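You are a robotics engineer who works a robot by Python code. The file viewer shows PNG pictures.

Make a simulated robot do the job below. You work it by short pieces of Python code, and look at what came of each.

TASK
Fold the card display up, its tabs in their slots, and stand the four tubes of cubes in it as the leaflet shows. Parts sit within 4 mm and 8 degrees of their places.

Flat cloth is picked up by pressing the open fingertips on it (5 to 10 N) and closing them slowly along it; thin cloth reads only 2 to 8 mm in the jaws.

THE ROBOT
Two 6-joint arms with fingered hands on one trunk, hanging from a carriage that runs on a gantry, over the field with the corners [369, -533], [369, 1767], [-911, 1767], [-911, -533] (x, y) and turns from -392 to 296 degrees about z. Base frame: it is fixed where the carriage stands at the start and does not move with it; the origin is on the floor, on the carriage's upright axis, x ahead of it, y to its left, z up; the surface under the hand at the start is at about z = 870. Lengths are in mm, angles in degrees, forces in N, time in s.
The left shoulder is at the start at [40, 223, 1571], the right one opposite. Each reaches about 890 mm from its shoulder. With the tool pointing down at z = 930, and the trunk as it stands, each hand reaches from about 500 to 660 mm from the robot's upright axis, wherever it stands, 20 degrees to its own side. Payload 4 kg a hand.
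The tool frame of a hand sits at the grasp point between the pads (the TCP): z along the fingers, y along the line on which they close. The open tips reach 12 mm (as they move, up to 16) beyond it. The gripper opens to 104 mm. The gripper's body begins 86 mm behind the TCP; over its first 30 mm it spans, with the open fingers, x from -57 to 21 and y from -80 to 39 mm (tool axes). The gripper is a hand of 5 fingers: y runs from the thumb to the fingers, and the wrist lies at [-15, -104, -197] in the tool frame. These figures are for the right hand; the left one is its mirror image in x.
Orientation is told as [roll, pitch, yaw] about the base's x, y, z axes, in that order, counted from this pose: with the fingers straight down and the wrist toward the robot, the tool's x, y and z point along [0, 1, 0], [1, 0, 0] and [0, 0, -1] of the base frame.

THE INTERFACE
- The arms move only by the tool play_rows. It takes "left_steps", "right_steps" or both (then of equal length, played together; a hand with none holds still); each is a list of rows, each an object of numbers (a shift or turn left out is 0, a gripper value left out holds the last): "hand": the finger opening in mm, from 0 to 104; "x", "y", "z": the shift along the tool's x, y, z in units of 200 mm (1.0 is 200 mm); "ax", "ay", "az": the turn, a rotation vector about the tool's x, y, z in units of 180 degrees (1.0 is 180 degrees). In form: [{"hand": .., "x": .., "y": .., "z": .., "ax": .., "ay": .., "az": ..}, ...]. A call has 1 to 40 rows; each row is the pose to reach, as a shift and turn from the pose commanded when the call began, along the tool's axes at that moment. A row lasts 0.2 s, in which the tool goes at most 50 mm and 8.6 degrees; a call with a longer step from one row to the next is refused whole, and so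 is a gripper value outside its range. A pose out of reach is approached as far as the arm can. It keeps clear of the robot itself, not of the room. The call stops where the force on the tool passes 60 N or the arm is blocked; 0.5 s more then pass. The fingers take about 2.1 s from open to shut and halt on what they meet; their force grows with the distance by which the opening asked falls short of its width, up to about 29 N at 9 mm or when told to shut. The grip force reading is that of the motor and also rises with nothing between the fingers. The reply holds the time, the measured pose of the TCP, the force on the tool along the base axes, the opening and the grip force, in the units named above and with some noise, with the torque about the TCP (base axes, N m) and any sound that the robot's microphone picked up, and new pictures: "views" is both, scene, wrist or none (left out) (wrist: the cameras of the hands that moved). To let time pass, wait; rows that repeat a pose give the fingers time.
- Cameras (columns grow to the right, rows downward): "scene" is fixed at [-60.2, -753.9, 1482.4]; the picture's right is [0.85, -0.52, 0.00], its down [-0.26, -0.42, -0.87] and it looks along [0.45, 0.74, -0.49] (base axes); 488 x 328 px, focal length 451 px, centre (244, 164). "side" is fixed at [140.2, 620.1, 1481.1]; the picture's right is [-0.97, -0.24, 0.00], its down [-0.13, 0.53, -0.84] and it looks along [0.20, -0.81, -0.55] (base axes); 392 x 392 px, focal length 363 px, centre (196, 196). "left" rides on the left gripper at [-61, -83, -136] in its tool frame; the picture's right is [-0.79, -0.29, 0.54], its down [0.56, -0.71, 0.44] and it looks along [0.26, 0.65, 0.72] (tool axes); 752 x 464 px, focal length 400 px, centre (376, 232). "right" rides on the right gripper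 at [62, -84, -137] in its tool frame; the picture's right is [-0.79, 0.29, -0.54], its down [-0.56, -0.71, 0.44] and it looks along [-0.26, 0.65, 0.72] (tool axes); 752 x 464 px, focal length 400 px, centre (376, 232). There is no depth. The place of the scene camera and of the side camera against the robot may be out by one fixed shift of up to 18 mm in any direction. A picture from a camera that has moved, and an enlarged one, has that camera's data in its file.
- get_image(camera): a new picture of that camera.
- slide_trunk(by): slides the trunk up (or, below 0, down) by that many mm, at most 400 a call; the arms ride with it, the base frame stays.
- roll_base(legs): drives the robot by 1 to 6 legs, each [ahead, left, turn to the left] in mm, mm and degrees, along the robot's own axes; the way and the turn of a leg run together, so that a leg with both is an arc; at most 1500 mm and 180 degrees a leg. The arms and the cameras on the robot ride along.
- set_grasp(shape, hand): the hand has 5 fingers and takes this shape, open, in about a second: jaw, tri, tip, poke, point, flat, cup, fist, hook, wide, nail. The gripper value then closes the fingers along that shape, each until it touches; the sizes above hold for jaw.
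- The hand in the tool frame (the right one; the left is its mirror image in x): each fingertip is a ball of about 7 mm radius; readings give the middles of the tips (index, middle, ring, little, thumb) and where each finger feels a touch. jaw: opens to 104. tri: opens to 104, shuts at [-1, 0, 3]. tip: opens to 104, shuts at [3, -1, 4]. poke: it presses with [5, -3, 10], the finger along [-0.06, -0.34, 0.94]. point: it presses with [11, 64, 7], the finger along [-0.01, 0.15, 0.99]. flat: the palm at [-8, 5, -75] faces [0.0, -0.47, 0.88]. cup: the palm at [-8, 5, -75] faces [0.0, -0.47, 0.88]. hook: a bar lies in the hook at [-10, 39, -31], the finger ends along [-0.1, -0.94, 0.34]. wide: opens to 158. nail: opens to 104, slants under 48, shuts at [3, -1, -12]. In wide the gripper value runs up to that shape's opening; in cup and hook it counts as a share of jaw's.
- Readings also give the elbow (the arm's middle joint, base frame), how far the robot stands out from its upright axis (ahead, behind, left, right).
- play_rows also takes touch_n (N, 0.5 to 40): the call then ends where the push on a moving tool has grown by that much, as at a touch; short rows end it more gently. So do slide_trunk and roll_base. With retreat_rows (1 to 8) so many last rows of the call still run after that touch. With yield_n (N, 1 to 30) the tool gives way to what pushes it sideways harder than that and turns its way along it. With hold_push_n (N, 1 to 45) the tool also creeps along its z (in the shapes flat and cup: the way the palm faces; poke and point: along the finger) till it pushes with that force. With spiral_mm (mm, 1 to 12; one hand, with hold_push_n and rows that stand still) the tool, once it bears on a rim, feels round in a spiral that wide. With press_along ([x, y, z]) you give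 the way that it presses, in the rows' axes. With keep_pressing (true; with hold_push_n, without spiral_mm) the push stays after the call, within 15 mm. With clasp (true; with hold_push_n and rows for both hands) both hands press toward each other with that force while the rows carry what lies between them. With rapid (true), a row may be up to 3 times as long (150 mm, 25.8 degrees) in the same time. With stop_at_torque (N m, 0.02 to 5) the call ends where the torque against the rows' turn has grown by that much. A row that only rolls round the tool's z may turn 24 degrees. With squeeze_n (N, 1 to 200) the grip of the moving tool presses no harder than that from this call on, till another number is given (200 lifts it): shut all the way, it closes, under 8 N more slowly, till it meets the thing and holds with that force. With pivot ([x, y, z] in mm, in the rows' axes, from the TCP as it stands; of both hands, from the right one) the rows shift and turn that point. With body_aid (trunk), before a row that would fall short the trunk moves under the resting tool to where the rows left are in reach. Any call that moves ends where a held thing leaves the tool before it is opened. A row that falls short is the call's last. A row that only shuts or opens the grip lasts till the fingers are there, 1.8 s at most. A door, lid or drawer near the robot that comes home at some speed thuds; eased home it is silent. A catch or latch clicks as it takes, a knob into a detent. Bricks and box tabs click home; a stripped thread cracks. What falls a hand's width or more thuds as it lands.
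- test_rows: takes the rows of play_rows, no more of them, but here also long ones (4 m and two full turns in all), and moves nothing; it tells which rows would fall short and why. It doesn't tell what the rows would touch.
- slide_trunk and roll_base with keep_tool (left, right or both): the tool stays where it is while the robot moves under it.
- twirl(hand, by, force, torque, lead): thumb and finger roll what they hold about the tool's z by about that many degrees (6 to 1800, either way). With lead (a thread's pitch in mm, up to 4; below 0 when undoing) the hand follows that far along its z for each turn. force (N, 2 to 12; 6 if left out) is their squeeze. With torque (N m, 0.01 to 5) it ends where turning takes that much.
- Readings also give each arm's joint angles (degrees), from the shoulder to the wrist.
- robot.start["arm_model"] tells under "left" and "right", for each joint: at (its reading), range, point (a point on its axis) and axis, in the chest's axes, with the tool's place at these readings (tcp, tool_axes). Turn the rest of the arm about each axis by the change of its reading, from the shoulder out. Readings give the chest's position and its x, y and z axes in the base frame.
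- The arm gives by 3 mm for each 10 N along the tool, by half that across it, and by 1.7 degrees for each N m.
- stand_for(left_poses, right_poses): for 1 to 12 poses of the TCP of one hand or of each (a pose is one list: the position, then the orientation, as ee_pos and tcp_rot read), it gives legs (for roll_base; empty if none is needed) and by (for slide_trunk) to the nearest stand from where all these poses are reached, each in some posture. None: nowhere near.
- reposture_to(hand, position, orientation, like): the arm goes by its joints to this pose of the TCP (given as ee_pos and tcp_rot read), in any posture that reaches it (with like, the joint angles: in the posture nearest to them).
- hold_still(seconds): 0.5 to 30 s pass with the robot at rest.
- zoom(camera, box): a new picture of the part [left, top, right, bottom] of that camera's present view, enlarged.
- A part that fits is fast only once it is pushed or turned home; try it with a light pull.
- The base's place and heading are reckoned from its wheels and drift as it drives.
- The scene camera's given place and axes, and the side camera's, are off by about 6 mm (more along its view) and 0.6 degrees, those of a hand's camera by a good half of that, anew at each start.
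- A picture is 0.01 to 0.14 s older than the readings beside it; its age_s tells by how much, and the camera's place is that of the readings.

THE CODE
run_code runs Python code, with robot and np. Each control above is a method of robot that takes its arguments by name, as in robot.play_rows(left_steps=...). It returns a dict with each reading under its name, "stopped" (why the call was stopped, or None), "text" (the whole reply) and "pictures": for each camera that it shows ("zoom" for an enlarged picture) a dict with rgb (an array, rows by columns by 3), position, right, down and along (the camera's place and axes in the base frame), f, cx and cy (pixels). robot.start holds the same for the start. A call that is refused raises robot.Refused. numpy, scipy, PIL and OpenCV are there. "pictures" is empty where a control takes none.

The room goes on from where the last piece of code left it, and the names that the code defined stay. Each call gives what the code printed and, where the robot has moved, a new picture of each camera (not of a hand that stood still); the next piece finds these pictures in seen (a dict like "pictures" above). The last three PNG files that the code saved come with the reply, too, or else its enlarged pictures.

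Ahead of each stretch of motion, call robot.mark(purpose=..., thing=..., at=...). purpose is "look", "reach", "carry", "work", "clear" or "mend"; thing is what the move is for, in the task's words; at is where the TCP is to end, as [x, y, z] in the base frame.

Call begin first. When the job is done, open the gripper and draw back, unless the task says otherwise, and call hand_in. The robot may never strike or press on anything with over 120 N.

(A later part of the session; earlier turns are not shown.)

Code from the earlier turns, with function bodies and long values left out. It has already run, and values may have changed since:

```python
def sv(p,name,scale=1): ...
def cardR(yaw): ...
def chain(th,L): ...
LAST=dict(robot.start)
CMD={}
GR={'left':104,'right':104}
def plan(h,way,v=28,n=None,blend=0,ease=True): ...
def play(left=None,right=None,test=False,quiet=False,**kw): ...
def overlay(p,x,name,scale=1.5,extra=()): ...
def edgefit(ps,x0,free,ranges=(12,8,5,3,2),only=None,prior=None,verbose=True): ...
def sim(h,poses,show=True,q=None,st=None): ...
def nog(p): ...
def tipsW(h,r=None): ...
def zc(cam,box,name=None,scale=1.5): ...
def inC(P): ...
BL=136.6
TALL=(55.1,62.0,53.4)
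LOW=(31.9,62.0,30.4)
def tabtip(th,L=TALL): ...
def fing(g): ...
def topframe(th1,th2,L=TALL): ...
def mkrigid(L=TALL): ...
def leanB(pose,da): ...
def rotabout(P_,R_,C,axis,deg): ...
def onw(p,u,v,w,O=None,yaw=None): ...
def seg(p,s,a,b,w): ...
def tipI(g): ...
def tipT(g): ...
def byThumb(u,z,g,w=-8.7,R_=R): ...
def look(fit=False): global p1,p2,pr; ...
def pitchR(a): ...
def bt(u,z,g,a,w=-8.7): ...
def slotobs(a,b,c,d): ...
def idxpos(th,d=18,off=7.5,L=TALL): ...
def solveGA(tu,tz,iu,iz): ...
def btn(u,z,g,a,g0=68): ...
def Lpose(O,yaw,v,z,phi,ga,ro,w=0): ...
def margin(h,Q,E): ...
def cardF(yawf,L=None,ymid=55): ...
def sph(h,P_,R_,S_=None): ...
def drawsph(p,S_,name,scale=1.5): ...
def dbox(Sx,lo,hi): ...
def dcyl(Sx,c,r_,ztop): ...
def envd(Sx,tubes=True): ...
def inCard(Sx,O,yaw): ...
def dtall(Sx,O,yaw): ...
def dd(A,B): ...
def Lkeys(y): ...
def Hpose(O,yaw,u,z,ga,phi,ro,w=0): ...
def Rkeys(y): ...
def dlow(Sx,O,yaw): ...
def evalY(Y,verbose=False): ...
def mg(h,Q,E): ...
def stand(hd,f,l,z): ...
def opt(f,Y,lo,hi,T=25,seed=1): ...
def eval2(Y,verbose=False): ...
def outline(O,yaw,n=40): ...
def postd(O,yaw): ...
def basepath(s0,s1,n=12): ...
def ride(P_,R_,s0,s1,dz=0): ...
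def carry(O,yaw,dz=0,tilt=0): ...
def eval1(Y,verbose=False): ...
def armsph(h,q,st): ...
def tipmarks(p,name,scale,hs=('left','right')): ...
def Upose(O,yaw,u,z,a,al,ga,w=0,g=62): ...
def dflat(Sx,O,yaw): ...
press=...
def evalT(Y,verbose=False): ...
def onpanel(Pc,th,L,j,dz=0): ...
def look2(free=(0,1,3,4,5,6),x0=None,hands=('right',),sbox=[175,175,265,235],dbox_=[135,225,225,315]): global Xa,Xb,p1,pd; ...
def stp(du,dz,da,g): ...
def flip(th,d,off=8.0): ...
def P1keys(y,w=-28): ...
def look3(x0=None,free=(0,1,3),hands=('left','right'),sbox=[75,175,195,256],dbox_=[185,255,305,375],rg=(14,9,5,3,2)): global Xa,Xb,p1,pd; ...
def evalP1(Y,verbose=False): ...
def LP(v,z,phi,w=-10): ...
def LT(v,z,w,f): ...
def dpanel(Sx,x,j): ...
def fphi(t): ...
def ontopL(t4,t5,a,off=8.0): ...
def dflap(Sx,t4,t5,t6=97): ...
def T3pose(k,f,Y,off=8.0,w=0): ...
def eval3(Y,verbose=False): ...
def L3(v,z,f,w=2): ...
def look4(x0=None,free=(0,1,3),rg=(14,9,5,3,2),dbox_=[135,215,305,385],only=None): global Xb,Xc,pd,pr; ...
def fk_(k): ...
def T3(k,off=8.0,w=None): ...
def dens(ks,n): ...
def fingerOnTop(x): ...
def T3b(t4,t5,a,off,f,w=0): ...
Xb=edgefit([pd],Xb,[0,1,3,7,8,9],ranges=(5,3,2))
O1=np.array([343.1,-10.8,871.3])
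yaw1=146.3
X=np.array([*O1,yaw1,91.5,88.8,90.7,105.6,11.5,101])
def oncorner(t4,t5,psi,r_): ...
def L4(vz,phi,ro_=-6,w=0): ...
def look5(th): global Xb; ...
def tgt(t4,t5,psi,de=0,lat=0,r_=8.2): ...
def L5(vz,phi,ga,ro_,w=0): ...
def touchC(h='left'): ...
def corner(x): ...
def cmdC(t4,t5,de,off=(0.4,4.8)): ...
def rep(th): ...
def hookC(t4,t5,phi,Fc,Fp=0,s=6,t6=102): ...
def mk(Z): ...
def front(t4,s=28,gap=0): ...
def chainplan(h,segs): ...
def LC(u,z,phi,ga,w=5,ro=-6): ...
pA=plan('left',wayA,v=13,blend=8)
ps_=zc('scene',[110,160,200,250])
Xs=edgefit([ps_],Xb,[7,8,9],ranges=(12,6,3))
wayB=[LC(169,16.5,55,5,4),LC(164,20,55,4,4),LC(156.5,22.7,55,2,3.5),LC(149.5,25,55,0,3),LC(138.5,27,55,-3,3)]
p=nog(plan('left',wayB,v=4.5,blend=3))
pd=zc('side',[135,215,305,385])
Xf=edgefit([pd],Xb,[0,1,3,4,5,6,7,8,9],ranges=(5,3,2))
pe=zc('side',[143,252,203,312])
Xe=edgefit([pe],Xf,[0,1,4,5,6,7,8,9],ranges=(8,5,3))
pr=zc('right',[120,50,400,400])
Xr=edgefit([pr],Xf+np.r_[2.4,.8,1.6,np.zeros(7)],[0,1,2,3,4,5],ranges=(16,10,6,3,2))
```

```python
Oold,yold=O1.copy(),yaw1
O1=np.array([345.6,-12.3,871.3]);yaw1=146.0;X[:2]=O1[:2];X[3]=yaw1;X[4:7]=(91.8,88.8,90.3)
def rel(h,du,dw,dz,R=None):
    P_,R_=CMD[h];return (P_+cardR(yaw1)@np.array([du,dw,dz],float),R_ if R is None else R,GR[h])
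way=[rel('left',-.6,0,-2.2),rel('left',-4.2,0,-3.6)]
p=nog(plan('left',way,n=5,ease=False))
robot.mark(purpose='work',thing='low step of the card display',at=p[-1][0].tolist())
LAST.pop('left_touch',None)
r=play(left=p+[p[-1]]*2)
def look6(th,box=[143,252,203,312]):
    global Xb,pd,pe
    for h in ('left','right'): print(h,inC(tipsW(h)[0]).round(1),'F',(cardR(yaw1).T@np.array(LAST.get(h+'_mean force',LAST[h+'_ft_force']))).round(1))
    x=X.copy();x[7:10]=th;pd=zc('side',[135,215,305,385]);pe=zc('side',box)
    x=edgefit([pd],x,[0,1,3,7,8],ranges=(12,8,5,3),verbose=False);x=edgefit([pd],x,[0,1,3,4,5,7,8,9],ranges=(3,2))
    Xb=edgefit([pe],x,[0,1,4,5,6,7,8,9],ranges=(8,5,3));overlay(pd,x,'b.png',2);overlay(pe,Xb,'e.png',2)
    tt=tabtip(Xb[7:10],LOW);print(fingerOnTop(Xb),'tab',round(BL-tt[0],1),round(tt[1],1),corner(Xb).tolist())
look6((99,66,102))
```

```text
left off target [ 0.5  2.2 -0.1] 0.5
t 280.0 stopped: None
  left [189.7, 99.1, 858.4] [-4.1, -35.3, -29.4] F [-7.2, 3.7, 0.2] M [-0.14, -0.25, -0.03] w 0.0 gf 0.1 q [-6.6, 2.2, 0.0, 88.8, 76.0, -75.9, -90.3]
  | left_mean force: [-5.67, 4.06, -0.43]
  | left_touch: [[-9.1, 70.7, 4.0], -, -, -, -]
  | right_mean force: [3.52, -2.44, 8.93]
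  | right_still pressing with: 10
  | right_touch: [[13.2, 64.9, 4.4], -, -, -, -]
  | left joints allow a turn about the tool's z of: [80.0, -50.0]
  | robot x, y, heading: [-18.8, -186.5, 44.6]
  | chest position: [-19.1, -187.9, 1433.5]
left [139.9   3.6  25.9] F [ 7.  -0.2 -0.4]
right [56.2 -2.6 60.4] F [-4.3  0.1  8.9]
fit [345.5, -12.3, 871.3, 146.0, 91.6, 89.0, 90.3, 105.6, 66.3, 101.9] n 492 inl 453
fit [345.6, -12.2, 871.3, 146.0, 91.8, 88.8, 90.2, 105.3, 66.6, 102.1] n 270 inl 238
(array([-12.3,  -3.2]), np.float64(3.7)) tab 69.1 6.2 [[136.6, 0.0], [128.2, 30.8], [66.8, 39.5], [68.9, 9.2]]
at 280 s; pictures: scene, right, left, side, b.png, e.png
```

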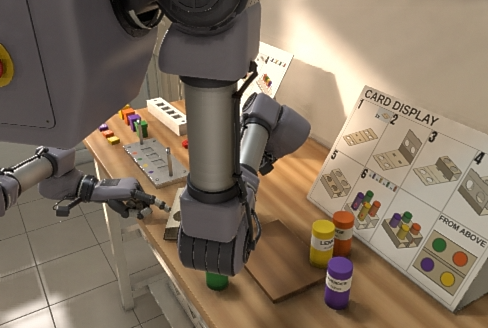

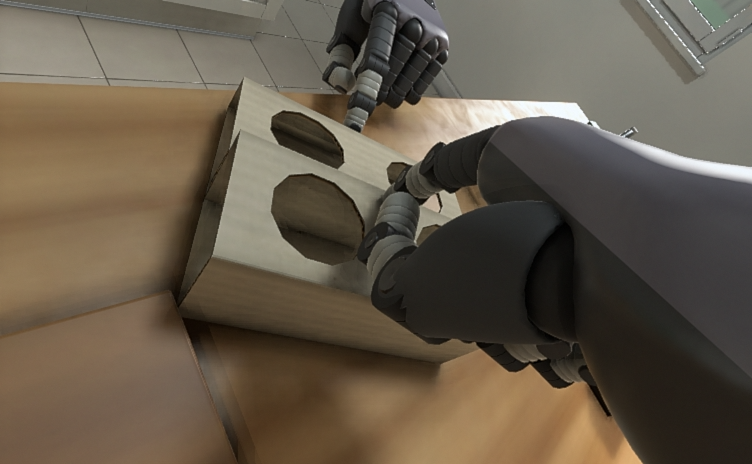

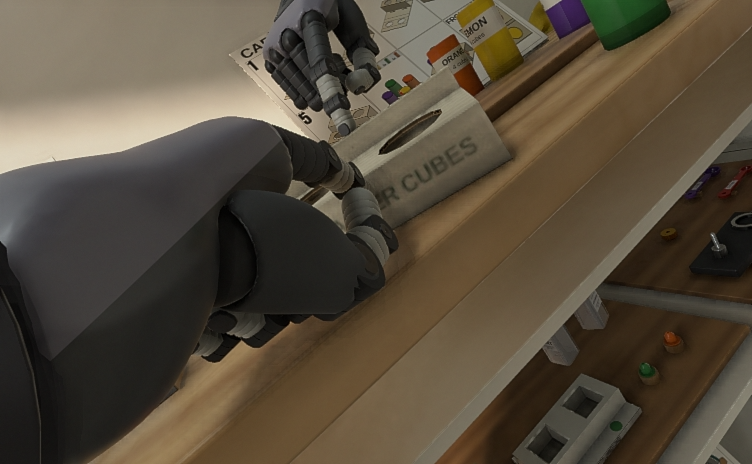

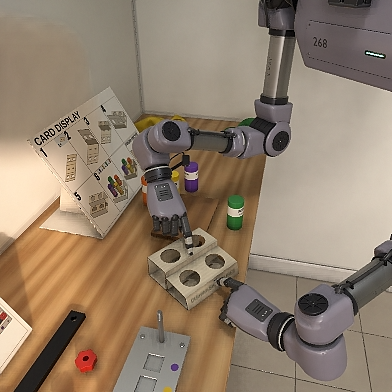

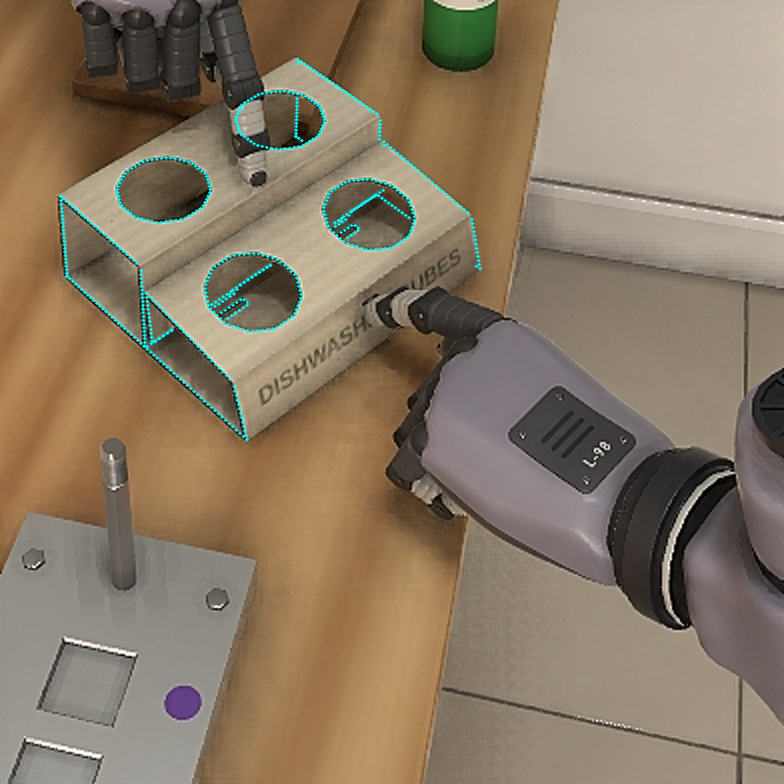

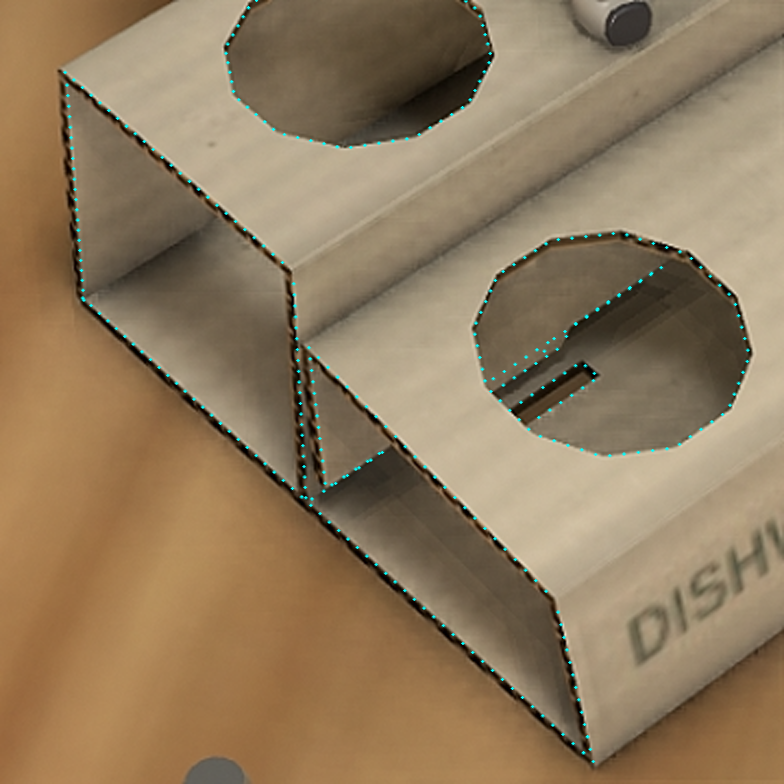

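```python
AOFF=np.array([.3,-1.2])
way=[LC(145,31,55,-3,1.5),LC(139,48,56,-5,1.5),LC(115,55,58,-8,1.5),LC(87,52,60,-10,1.5)]
p=nog(plan('left',way,v=11,blend=6));print(len(p));Q=sim('left',p,show=False);print(Q.min(0).round(),Q.max(0).round())
print([round(dflap(sph('left',x[0],x[1]),103,66,102).min(),1) for x in p])
robot.mark(purpose='reach',thing='low step of the card display',at=p[-1][0].tolist())
LAST.pop('left_touch',None)
r=play(left=p+[p[-1]]*2)
look6((103,66,102))
```

```text
10
[ -7.  -8.  90.  59. -86. -89.   0.   1.] [ -2.   3.  95.  76. -76. -83.   0.   3.]
[np.float64(1.6), np.float64(5.9), np.float64(8.2), np.float64(11.4), np.float64(12.4), np.float64(13.1), np.float64(10.9), np.float64(7.8), np.float64(5.9), np.float64(5.3)]
left off target [4.4 0.4 0.3] 0.4
t 283.1 stopped: None
  left [240.1, 77.4, 892.0] [-3.5, -30.2, -36.9] F [-0.6, 0.1, 0.1] M [0.03, -0.04, 0.0] w 95.8 gf 0.0 q [-1.8, -7.9, 0.0, 92.6, 59.2, -85.6, -84.1]
  | left_mean force: [0.17, 0.17, 0.01]
  | right_mean force: [1.03, -0.63, 11.26]
  | right_still pressing with: 10
  | right_touch: [[13.2, 64.8, 5.8], -, -, -, -]
  | left joints allow a turn about the tool's z of: [40.0, -20.0]
  | robot x, y, heading: [-18.7, -186.5, 44.6]
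  | chest position: [-18.7, -188.1, 1433.5]
left [84.4 -1.8 52.9] F [-0.  -0.2  0. ]
right [56.2 -2.6 60.4] F [-1.2 -0.1 11.3]
fit [345.6, -12.7, 871.3, 146.0, 91.6, 89.4, 90.3, 102.3, 66.4, 102.7] n 452 inl 396
fit [345.6, -12.3, 871.3, 146.0, 91.8, 88.9, 92.7, 102.2, 66.3, 102.3] n 260 inl 230
(array([48.9, 12.2]), np.float64(-1.7)) tab 69.6 10.2 [[136.6, 0.0], [129.9, 31.2], [69.1, 43.6], [69.5, 13.2]]
at 283 s; pictures: scene, left, side, b.png, e.png
```

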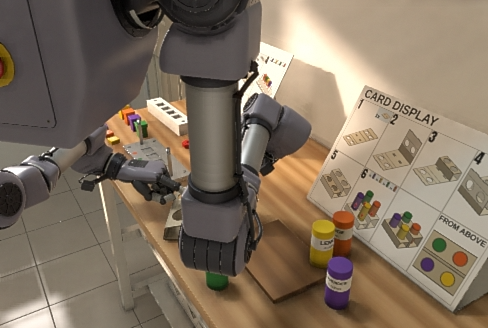

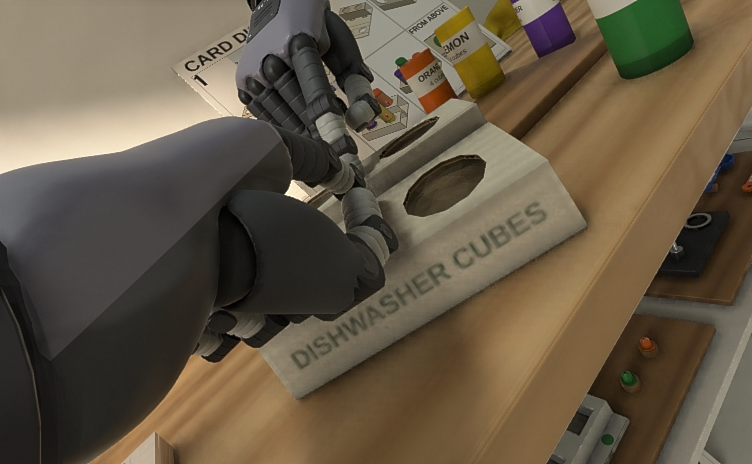

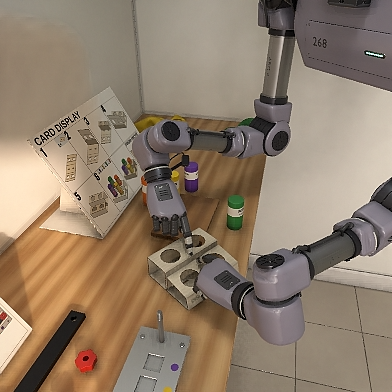

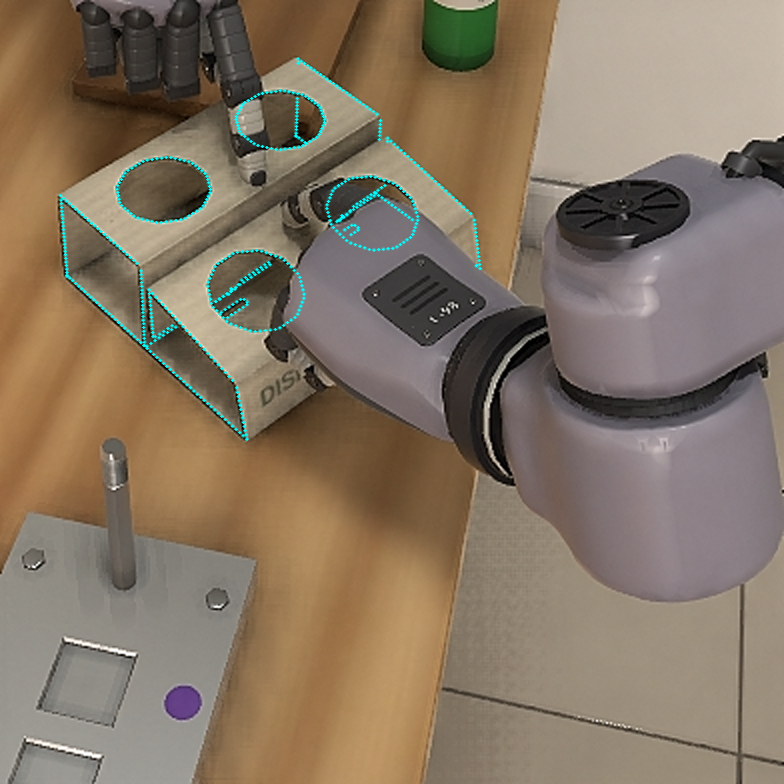

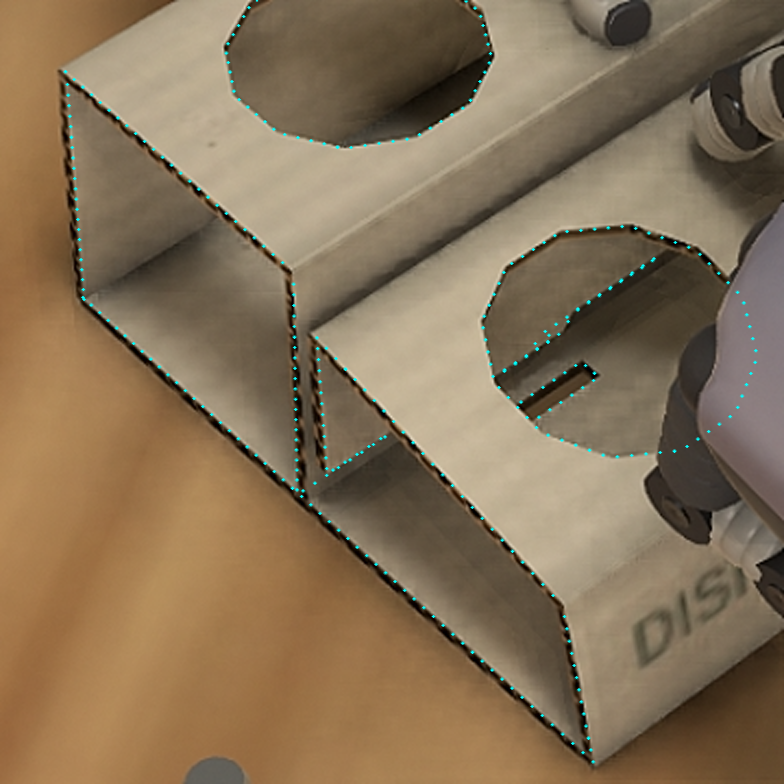

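```python
way=[rel('left',.3,0,-10),rel('left',1.2,0,-14),rel('left',2.4,0,-17)]
sim('left',way)
p=nog(plan('left',way,v=2.4));print(len(p))
robot.mark(purpose='work',thing='tabs of the low step',at=p[-1][0].tolist())
LAST.pop('left_touch',None)
r=play(left=p+[p[-1]]*2)
look6((101,78,101))
```

```text
[[ -2  -7  91  59 -85 -85   0   1]
 [ -2  -7  90  60 -85 -86   0   1]
 [ -2  -7  90  60 -84 -86   0   1]]
10
left off target [ 3.9 -1.1  1.5] 0.8
t 286.0 stopped: None
  left [237.6, 77.2, 876.2] [-3.4, -30.6, -36.8] F [-0.2, -0.4, 3.1] M [-0.1, -0.09, 0.0] w 0.0 gf 0.1 q [-1.2, -6.9, 0.0, 88.8, 60.9, -83.9, -86.8]
  | left_mean force: [0.33, -0.76, 3.97]
  | left_touch: [[-12.3, 64.2, 1.3], -, -, -, -]
  | right_mean force: [0.36, 0.33, 9.59]
  | right_still pressing with: 10
  | right_touch: [[14.3, 66.5, 5.6], -, -, -, -]
  | left joints allow a turn about the tool's z of: [50.0, -30.0]
  | robot x, y, heading: [-18.7, -186.5, 44.6]
  | chest position: [-18.5, -188.2, 1433.5]
left [84.9  1.1 41. ] F [-0.7  0.4  4. ]
right [55.7 -2.2 62.3] F [-0.1 -0.5  9.6]
fit [345.5, -12.4, 871.3, 146.0, 91.5, 89.3, 90.3, 102.0, 74.7, 101.5] n 440 inl 393
fit [345.5, -12.2, 871.3, 146.0, 91.7, 89.1, 89.8, 101.9, 74.7, 102.0] n 256 inl 222
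(array([45.7,  7.1]), np.float64(1.2)) tab 73.1 1.8 [[136.6, 0.0], [130.0, 31.2], [68.1, 34.9], [72.6, 4.8]]
at 286 s; pictures: scene, right, left, side, b.png, e.png
```

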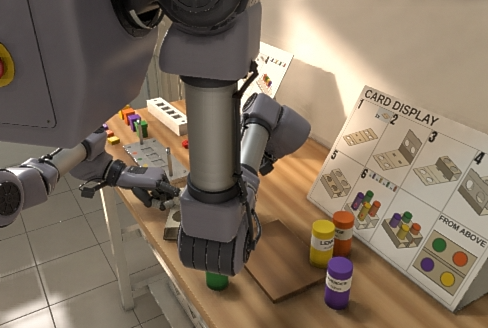

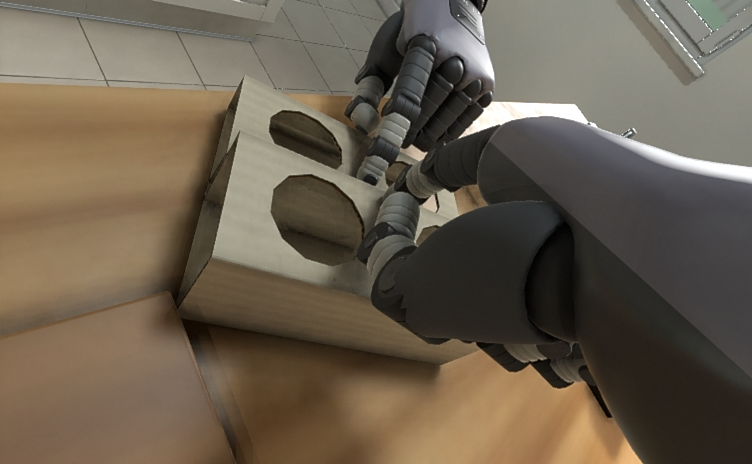

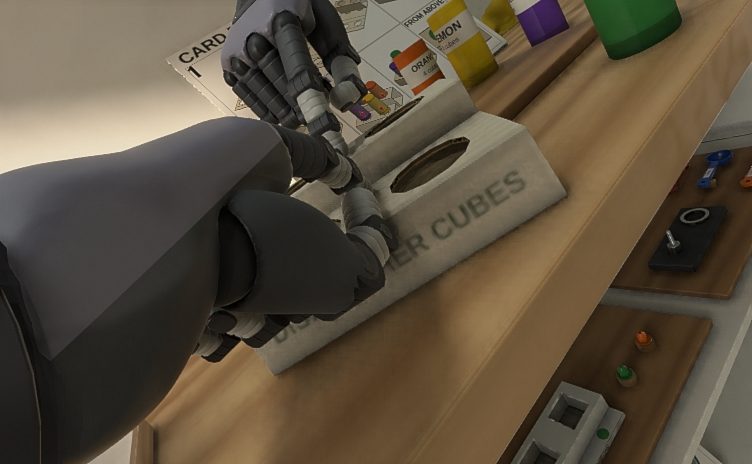

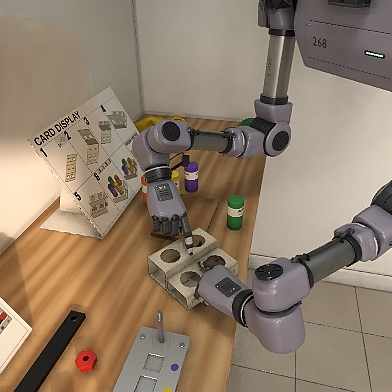

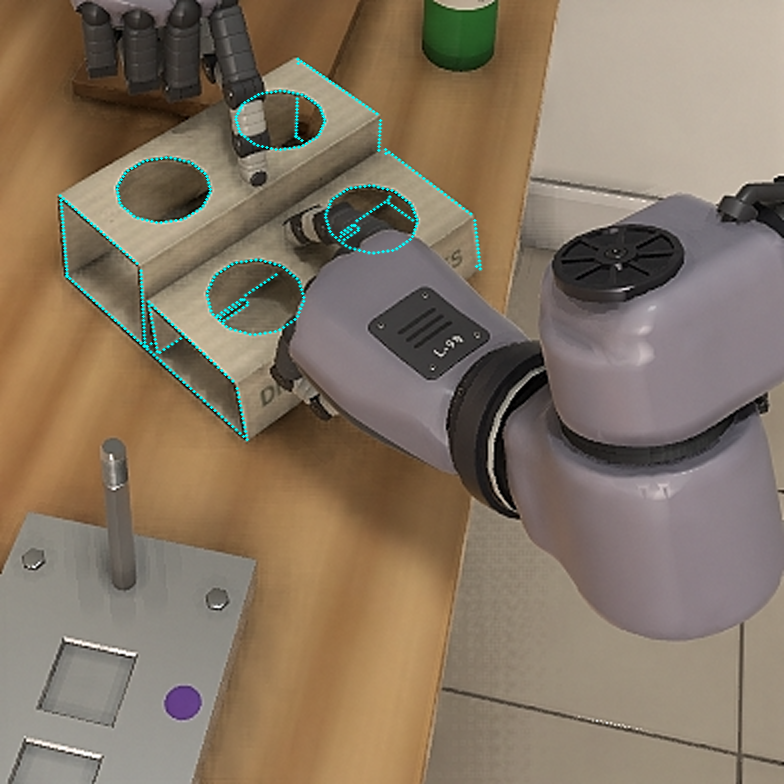

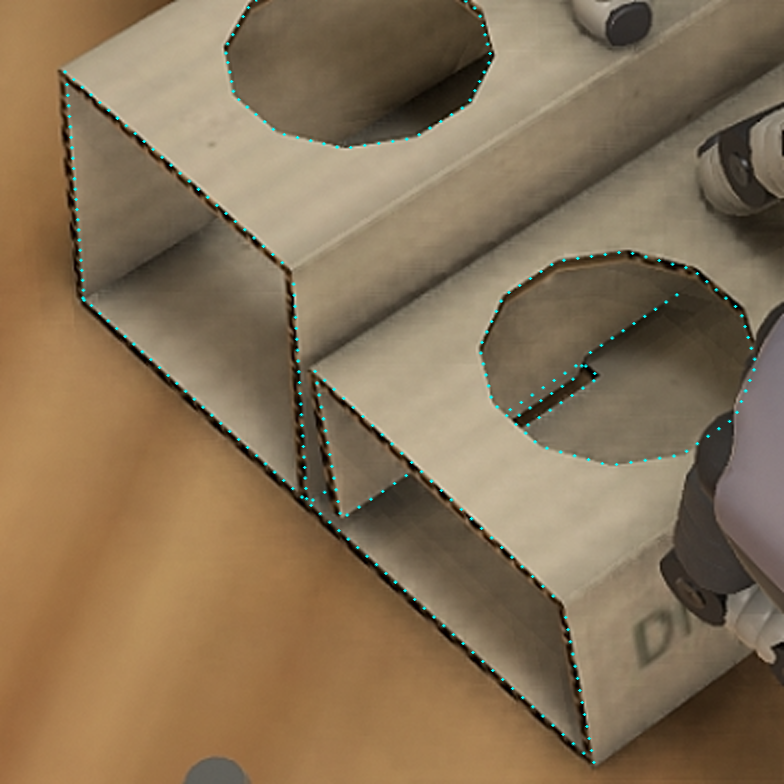

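```python
way=[rel('left',0.2,0,-.5),rel('left',8,0,-.5)]
p=nog(plan('left',way,n=8,ease=False));p=[p[0]]+p
robot.mark(purpose='work',thing='tabs of the low step',at=p[-1][0].tolist())
LAST.pop('left_touch',None)
cmdL=(p[-1][0].copy(),p[-1][1].copy())
r=play(left=p+[p[-1]]*2,hold_push_n=7,press_along=(CMD['left'][1].T@np.array([0,0,-1.])).tolist(),keep_pressing=True)
look6((93,86,94))
```

```text
left off target [ 3.6 -1.5  4.3] 1.2
t 288.7 stopped: None
  left [230.7, 81.3, 878.5] [-3.5, -31.0, -37.0] F [0.6, -2.4, 8.2] M [-0.27, -0.28, -0.03] w 96.0 gf 0.0 q [-1.5, -5.6, 0.0, 89.5, 62.7, -84.3, -86.6]
  | left_mean force: [0.49, -2.65, 8.78]
  | left_still pressing with: 7
  | left_touch: [[-11.3, 59.9, 4.6], -, -, -, -]
  | right_mean force: [0.1, 0.17, 10.49]
  | right_still pressing with: 10
  | right_touch: [[13.9, 64.7, 4.8], -, -, -, -]
  | left joints allow a turn about the tool's z of: [50.0, -30.0]
  | robot x, y, heading: [-18.7, -186.5, 44.6]
  | chest position: [-18.5, -188.2, 1433.5]
left [97.  -0.1 39.9] F [-1.9  1.9  8.8]
right [56.  -2.7 61. ] F [ 0.  -0.2 10.5]
fit [345.4, -12.3, 871.3, 146.0, 91.5, 89.2, 90.3, 83.7, 94.2, 91.9] n 427 inl 367
fit [345.7, -12.2, 871.3, 146.0, 91.8, 88.8, 89.8, 82.7, 94.8, 83.2] n 233 inl 218
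(array([44.1,  6.3]), np.float64(0.1)) tab 73.3 1.4 [[136.6, 0.0], [140.7, 31.6], [78.7, 34.4], [73.8, 4.4]]
at 289 s; pictures: scene, right, left, side, b.png, e.png
```

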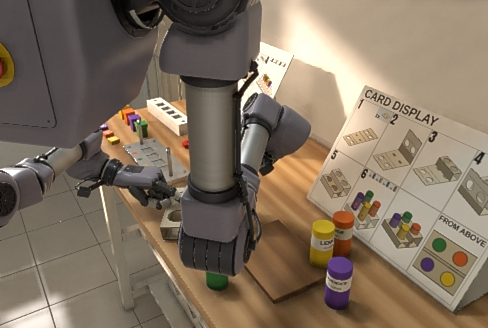

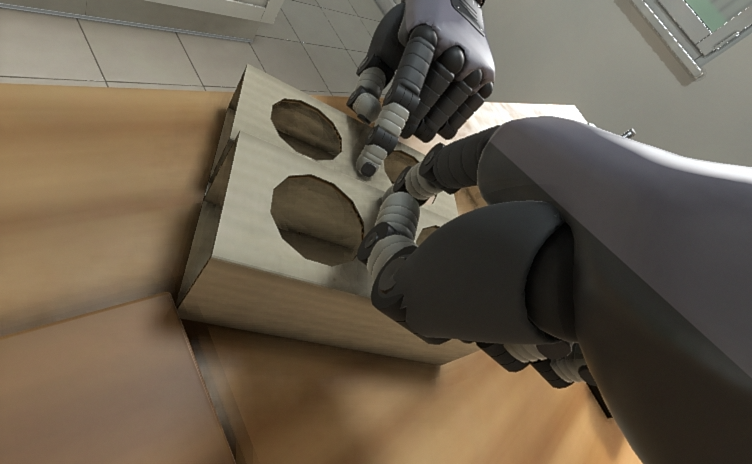

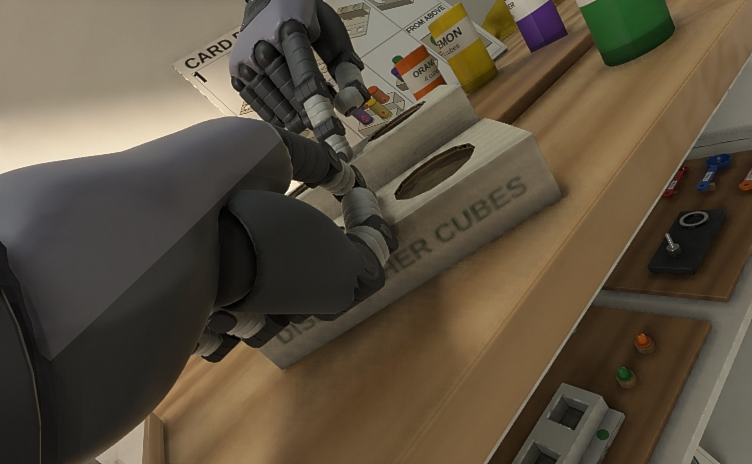

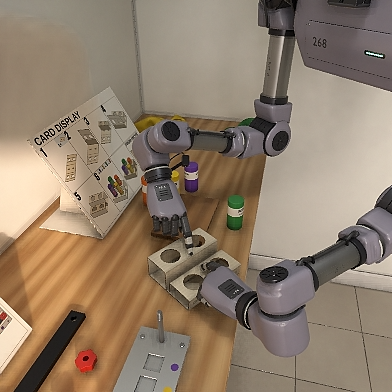

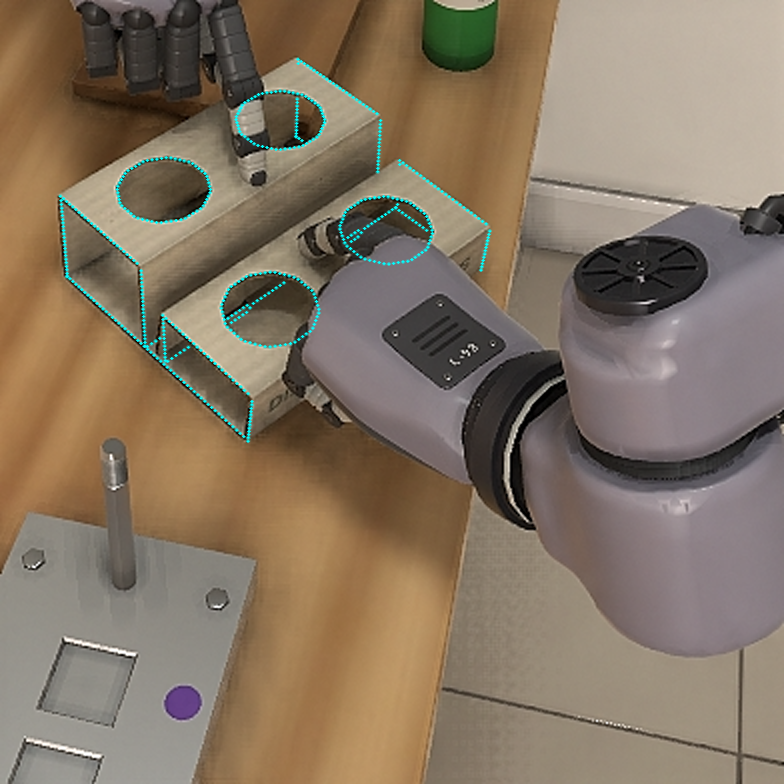

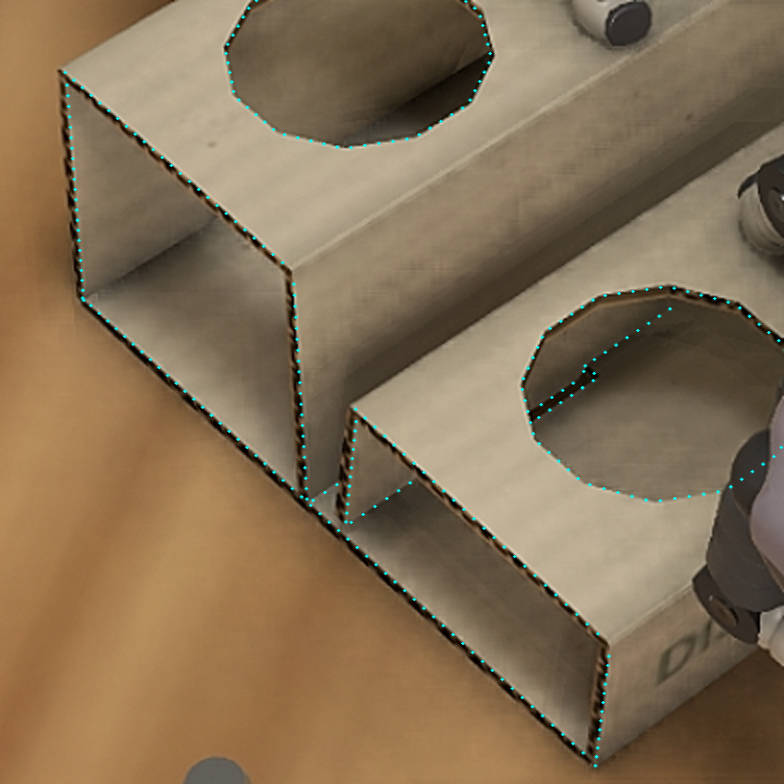

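```python
print(LAST['left_fingertips'][0])
robot.mark(purpose='work',thing='tabs of the low step',at=CMD['left'][0].tolist())
r=press('left',2.5,5)
look6((83,96,86));print(LAST['left_fingertips'][0])
```

```text
[-10.7, 60.8, -1.0]
left off target [-0.1  2.1  2.7] 0.4
t 290.3 stopped: None
  left [230.6, 83.4, 881.2] [-3.4, -30.6, -36.9] F [-0.7, -1.7, 4.0] M [-0.14, -0.13, 0.0] w 96.0 gf 0.0 q [-1.8, -5.8, 0.0, 90.7, 61.9, -84.7, -85.8]
  | left_mean force: [0.66, -1.48, 5.92]
  | left_still pressing with: 2.5
  | left_touch: [[-10.9, 57.4, 6.2], -, -, -, -]
  | right_mean force: [-0.17, 0.54, 10.68]
  | right_still pressing with: 10
  | right_touch: [[13.5, 66.1, 5.2], -, -, -, -]
  | left joints allow a turn about the tool's z of: [50.0, -30.0]
  | robot x, y, heading: [-18.7, -186.5, 44.6]
  | chest position: [-18.6, -188.0, 1433.5]
left [98.1 -1.3 39.2] F [-1.4  0.9  5.9]
right [55.2 -1.3 61.9] F [ 0.4 -0.4 10.7]
fit [345.6, -12.3, 871.3, 146.0, 91.8, 88.7, 90.3, 80.1, 97.5, 80.1] n 423 inl 378
fit [345.7, -12.1, 871.3, 146.0, 91.9, 88.7, 90.1, 80.0, 97.5, 80.4] n 232 inl 215
(array([44.4,  5.9]), np.float64(-1.2)) tab 73.2 1.4 [[136.6, 0.0], [142.1, 31.4], [80.2, 34.1], [73.8, 4.3]]
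[-11.1, 59.2, 1.6]
at 290 s; pictures: scene, side, b.png, e.png
```

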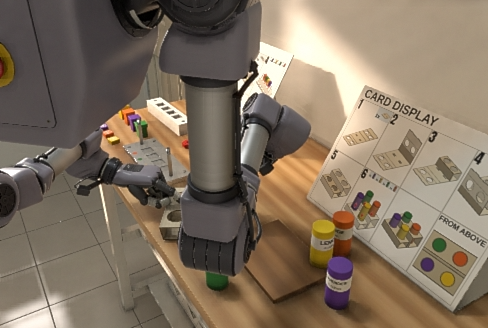

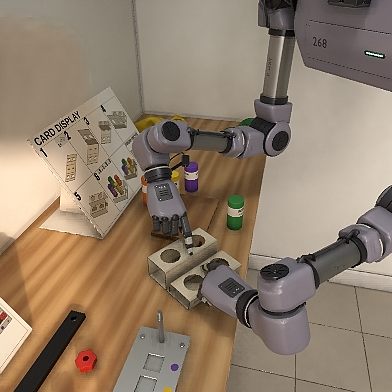

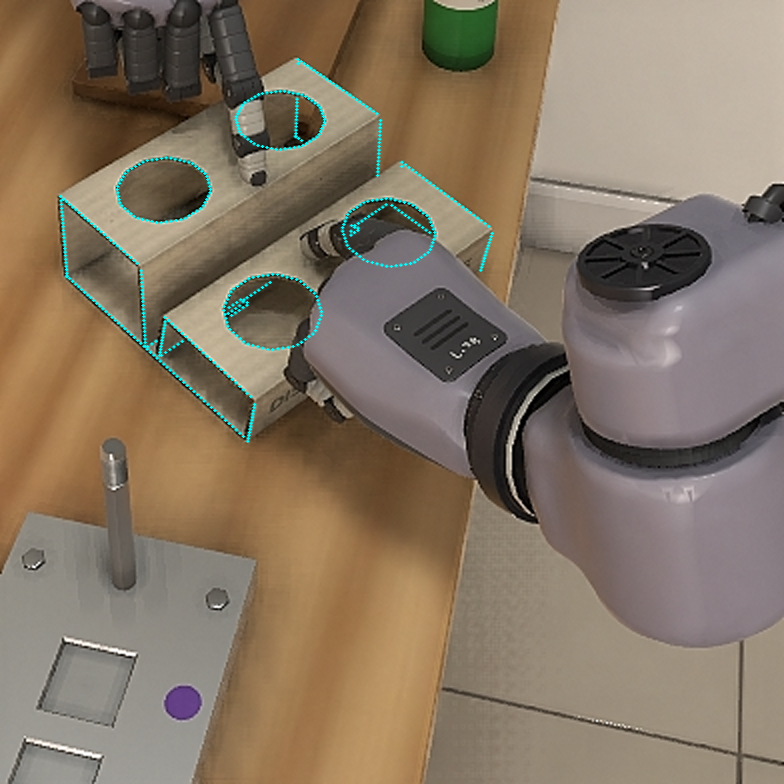

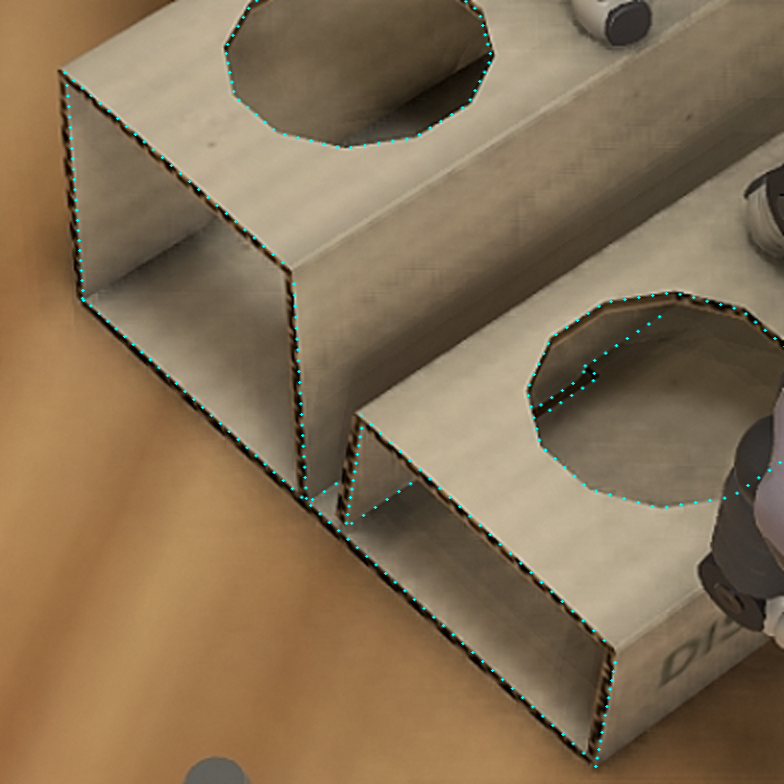

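```python
r=press('left',1.5,6)
look6((82,97,86));print(LAST['left_fingertips'][0])
```

```text
left off target [-0.6 -1.1  0.1] 0.4
t 292.0 stopped: None
  left [230.0, 82.3, 881.3] [-3.5, -30.2, -36.9] F [-0.5, 0.6, -0.4] M [-0.02, -0.01, 0.03] w 96.0 gf 0.1 q [-1.9, -5.9, 0.0, 90.9, 61.4, -84.7, -85.7]
  | left_mean force: [0.12, -0.03, 1.11]
  | left_still pressing with: 1.5
  | left_touch: [[-11.0, 59.9, 4.4], -, -, -, -]
  | right_mean force: [-0.61, 0.59, 10.4]
  | right_still pressing with: 10
  | right_touch: [[12.6, 64.1, 4.8], -, -, -, -]
  | left joints allow a turn about the tool's z of: [50.0, -30.0]
  | robot x, y, heading: [-18.8, -186.5, 44.6]
  | chest position: [-18.9, -187.9, 1433.4]
left [94.7  0.5 42.3] F [-0.1 -0.   1.1]
right [54.4 -1.4 62.6] F [ 0.8 -0.1 10.4]
fit [345.4, -12.3, 871.3, 146.0, 91.5, 89.0, 90.3, 80.5, 95.5, 82.5] n 434 inl 381
fit [345.6, -12.1, 871.3, 146.0, 91.8, 88.8, 89.9, 80.1, 95.8, 82.9] n 232 inl 215
(array([48.1,  7.5]), np.float64(0.6)) tab 73.8 3.0 [[136.6, 0.0], [142.1, 31.4], [80.2, 35.8], [74.4, 6.0]]
[-11.5, 63.5, 0.3]
at 292 s; pictures: scene, side, b.png, e.png
```

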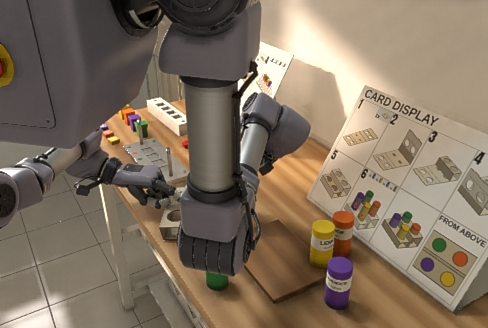

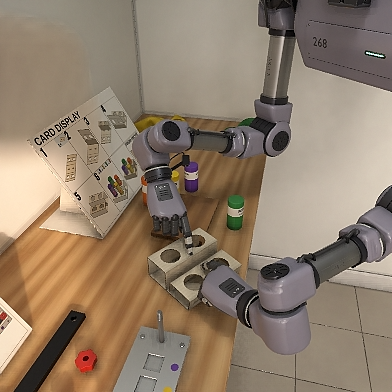

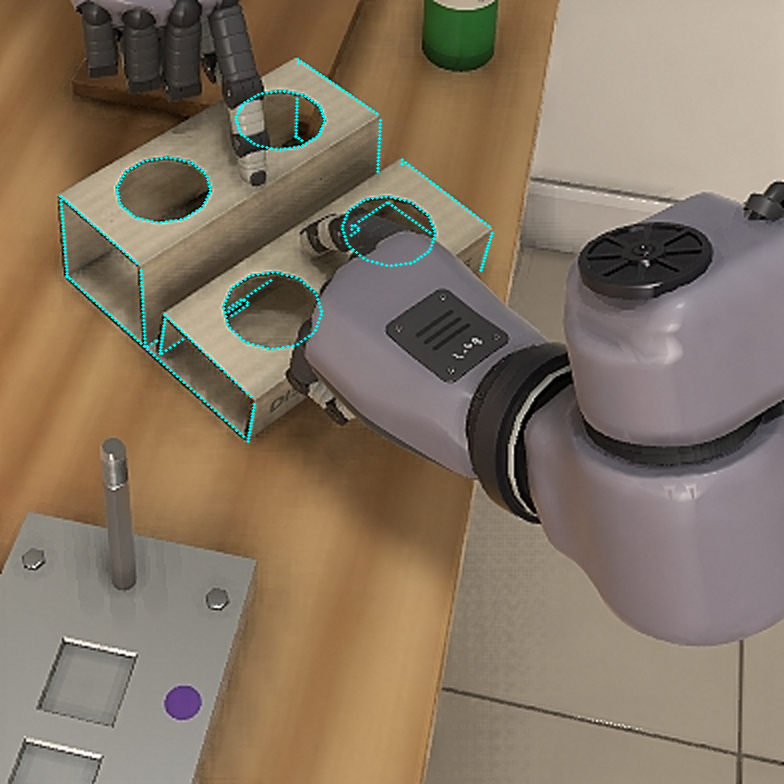

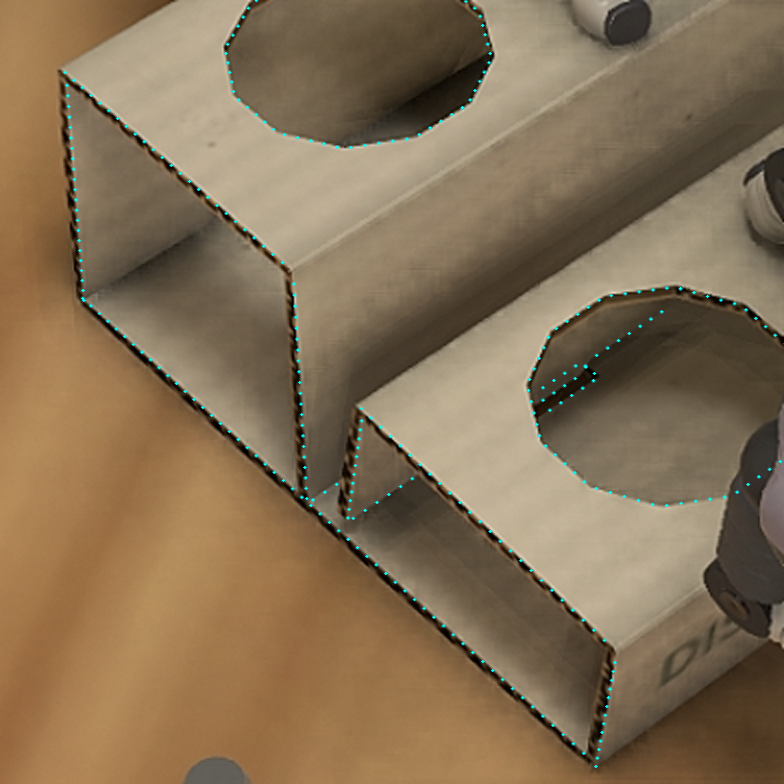

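```python
robot.mark(purpose='work',thing='tabs of the low step',at=(CMD['left'][0]+[0,0,-4]).tolist())
r=press('left',5,6)
look6((81,98,82));print(LAST['left_fingertips'][0])
```

```text
left off target [-0.3  1.4 -4.3] 0.2
t 293.7 stopped: None
  left [229.7, 83.7, 877.0] [-3.4, -30.4, -36.9] F [-0.7, 1.2, 2.3] M [-0.16, -0.1, 0.02] w 0.1 gf 0.2 q [-1.6, -5.7, 0.0, 89.7, 61.9, -84.2, -86.5]
  | left_mean force: [-0.63, 0.54, 1.89]
  | left_still pressing with: 5
  | left_touch: [[-11.3, 62.4, 3.9], -, -, -, -]
  | right_mean force: [-0.24, 0.2, 10.0]
  | right_still pressing with: 10
  | right_touch: [[12.8, 64.5, 4.8], -, -, -, -]
  | left joints allow a turn about the tool's z of: [50.0, -30.0]
  | robot x, y, heading: [-18.7, -186.5, 44.6]
  | chest position: [-18.7, -188.0, 1433.5]
  | heard: click, click
left [95.6  0.1 39.8] F [ 0.8 -0.1  1.9]
right [54.7 -2.  61.9] F [ 0.3 -0.  10. ]
fit [345.8, -12.6, 871.3, 146.0, 92.0, 88.7, 90.3, 79.7, 98.7, 82.2] n 425 inl 375
fit [345.9, -12.3, 871.3, 146.0, 92.2, 88.4, 89.9, 79.4, 98.8, 82.7] n 226 inl 208
(array([46.9,  7. ]), np.float64(0.2)) tab 75.2 0.3 [[136.6, 0.0], [142.5, 31.4], [80.5, 33.3], [75.7, 3.3]]
[-12.2, 64.6, -0.9]
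at 294 s; pictures: scene, left, side, b.png, e.png
```

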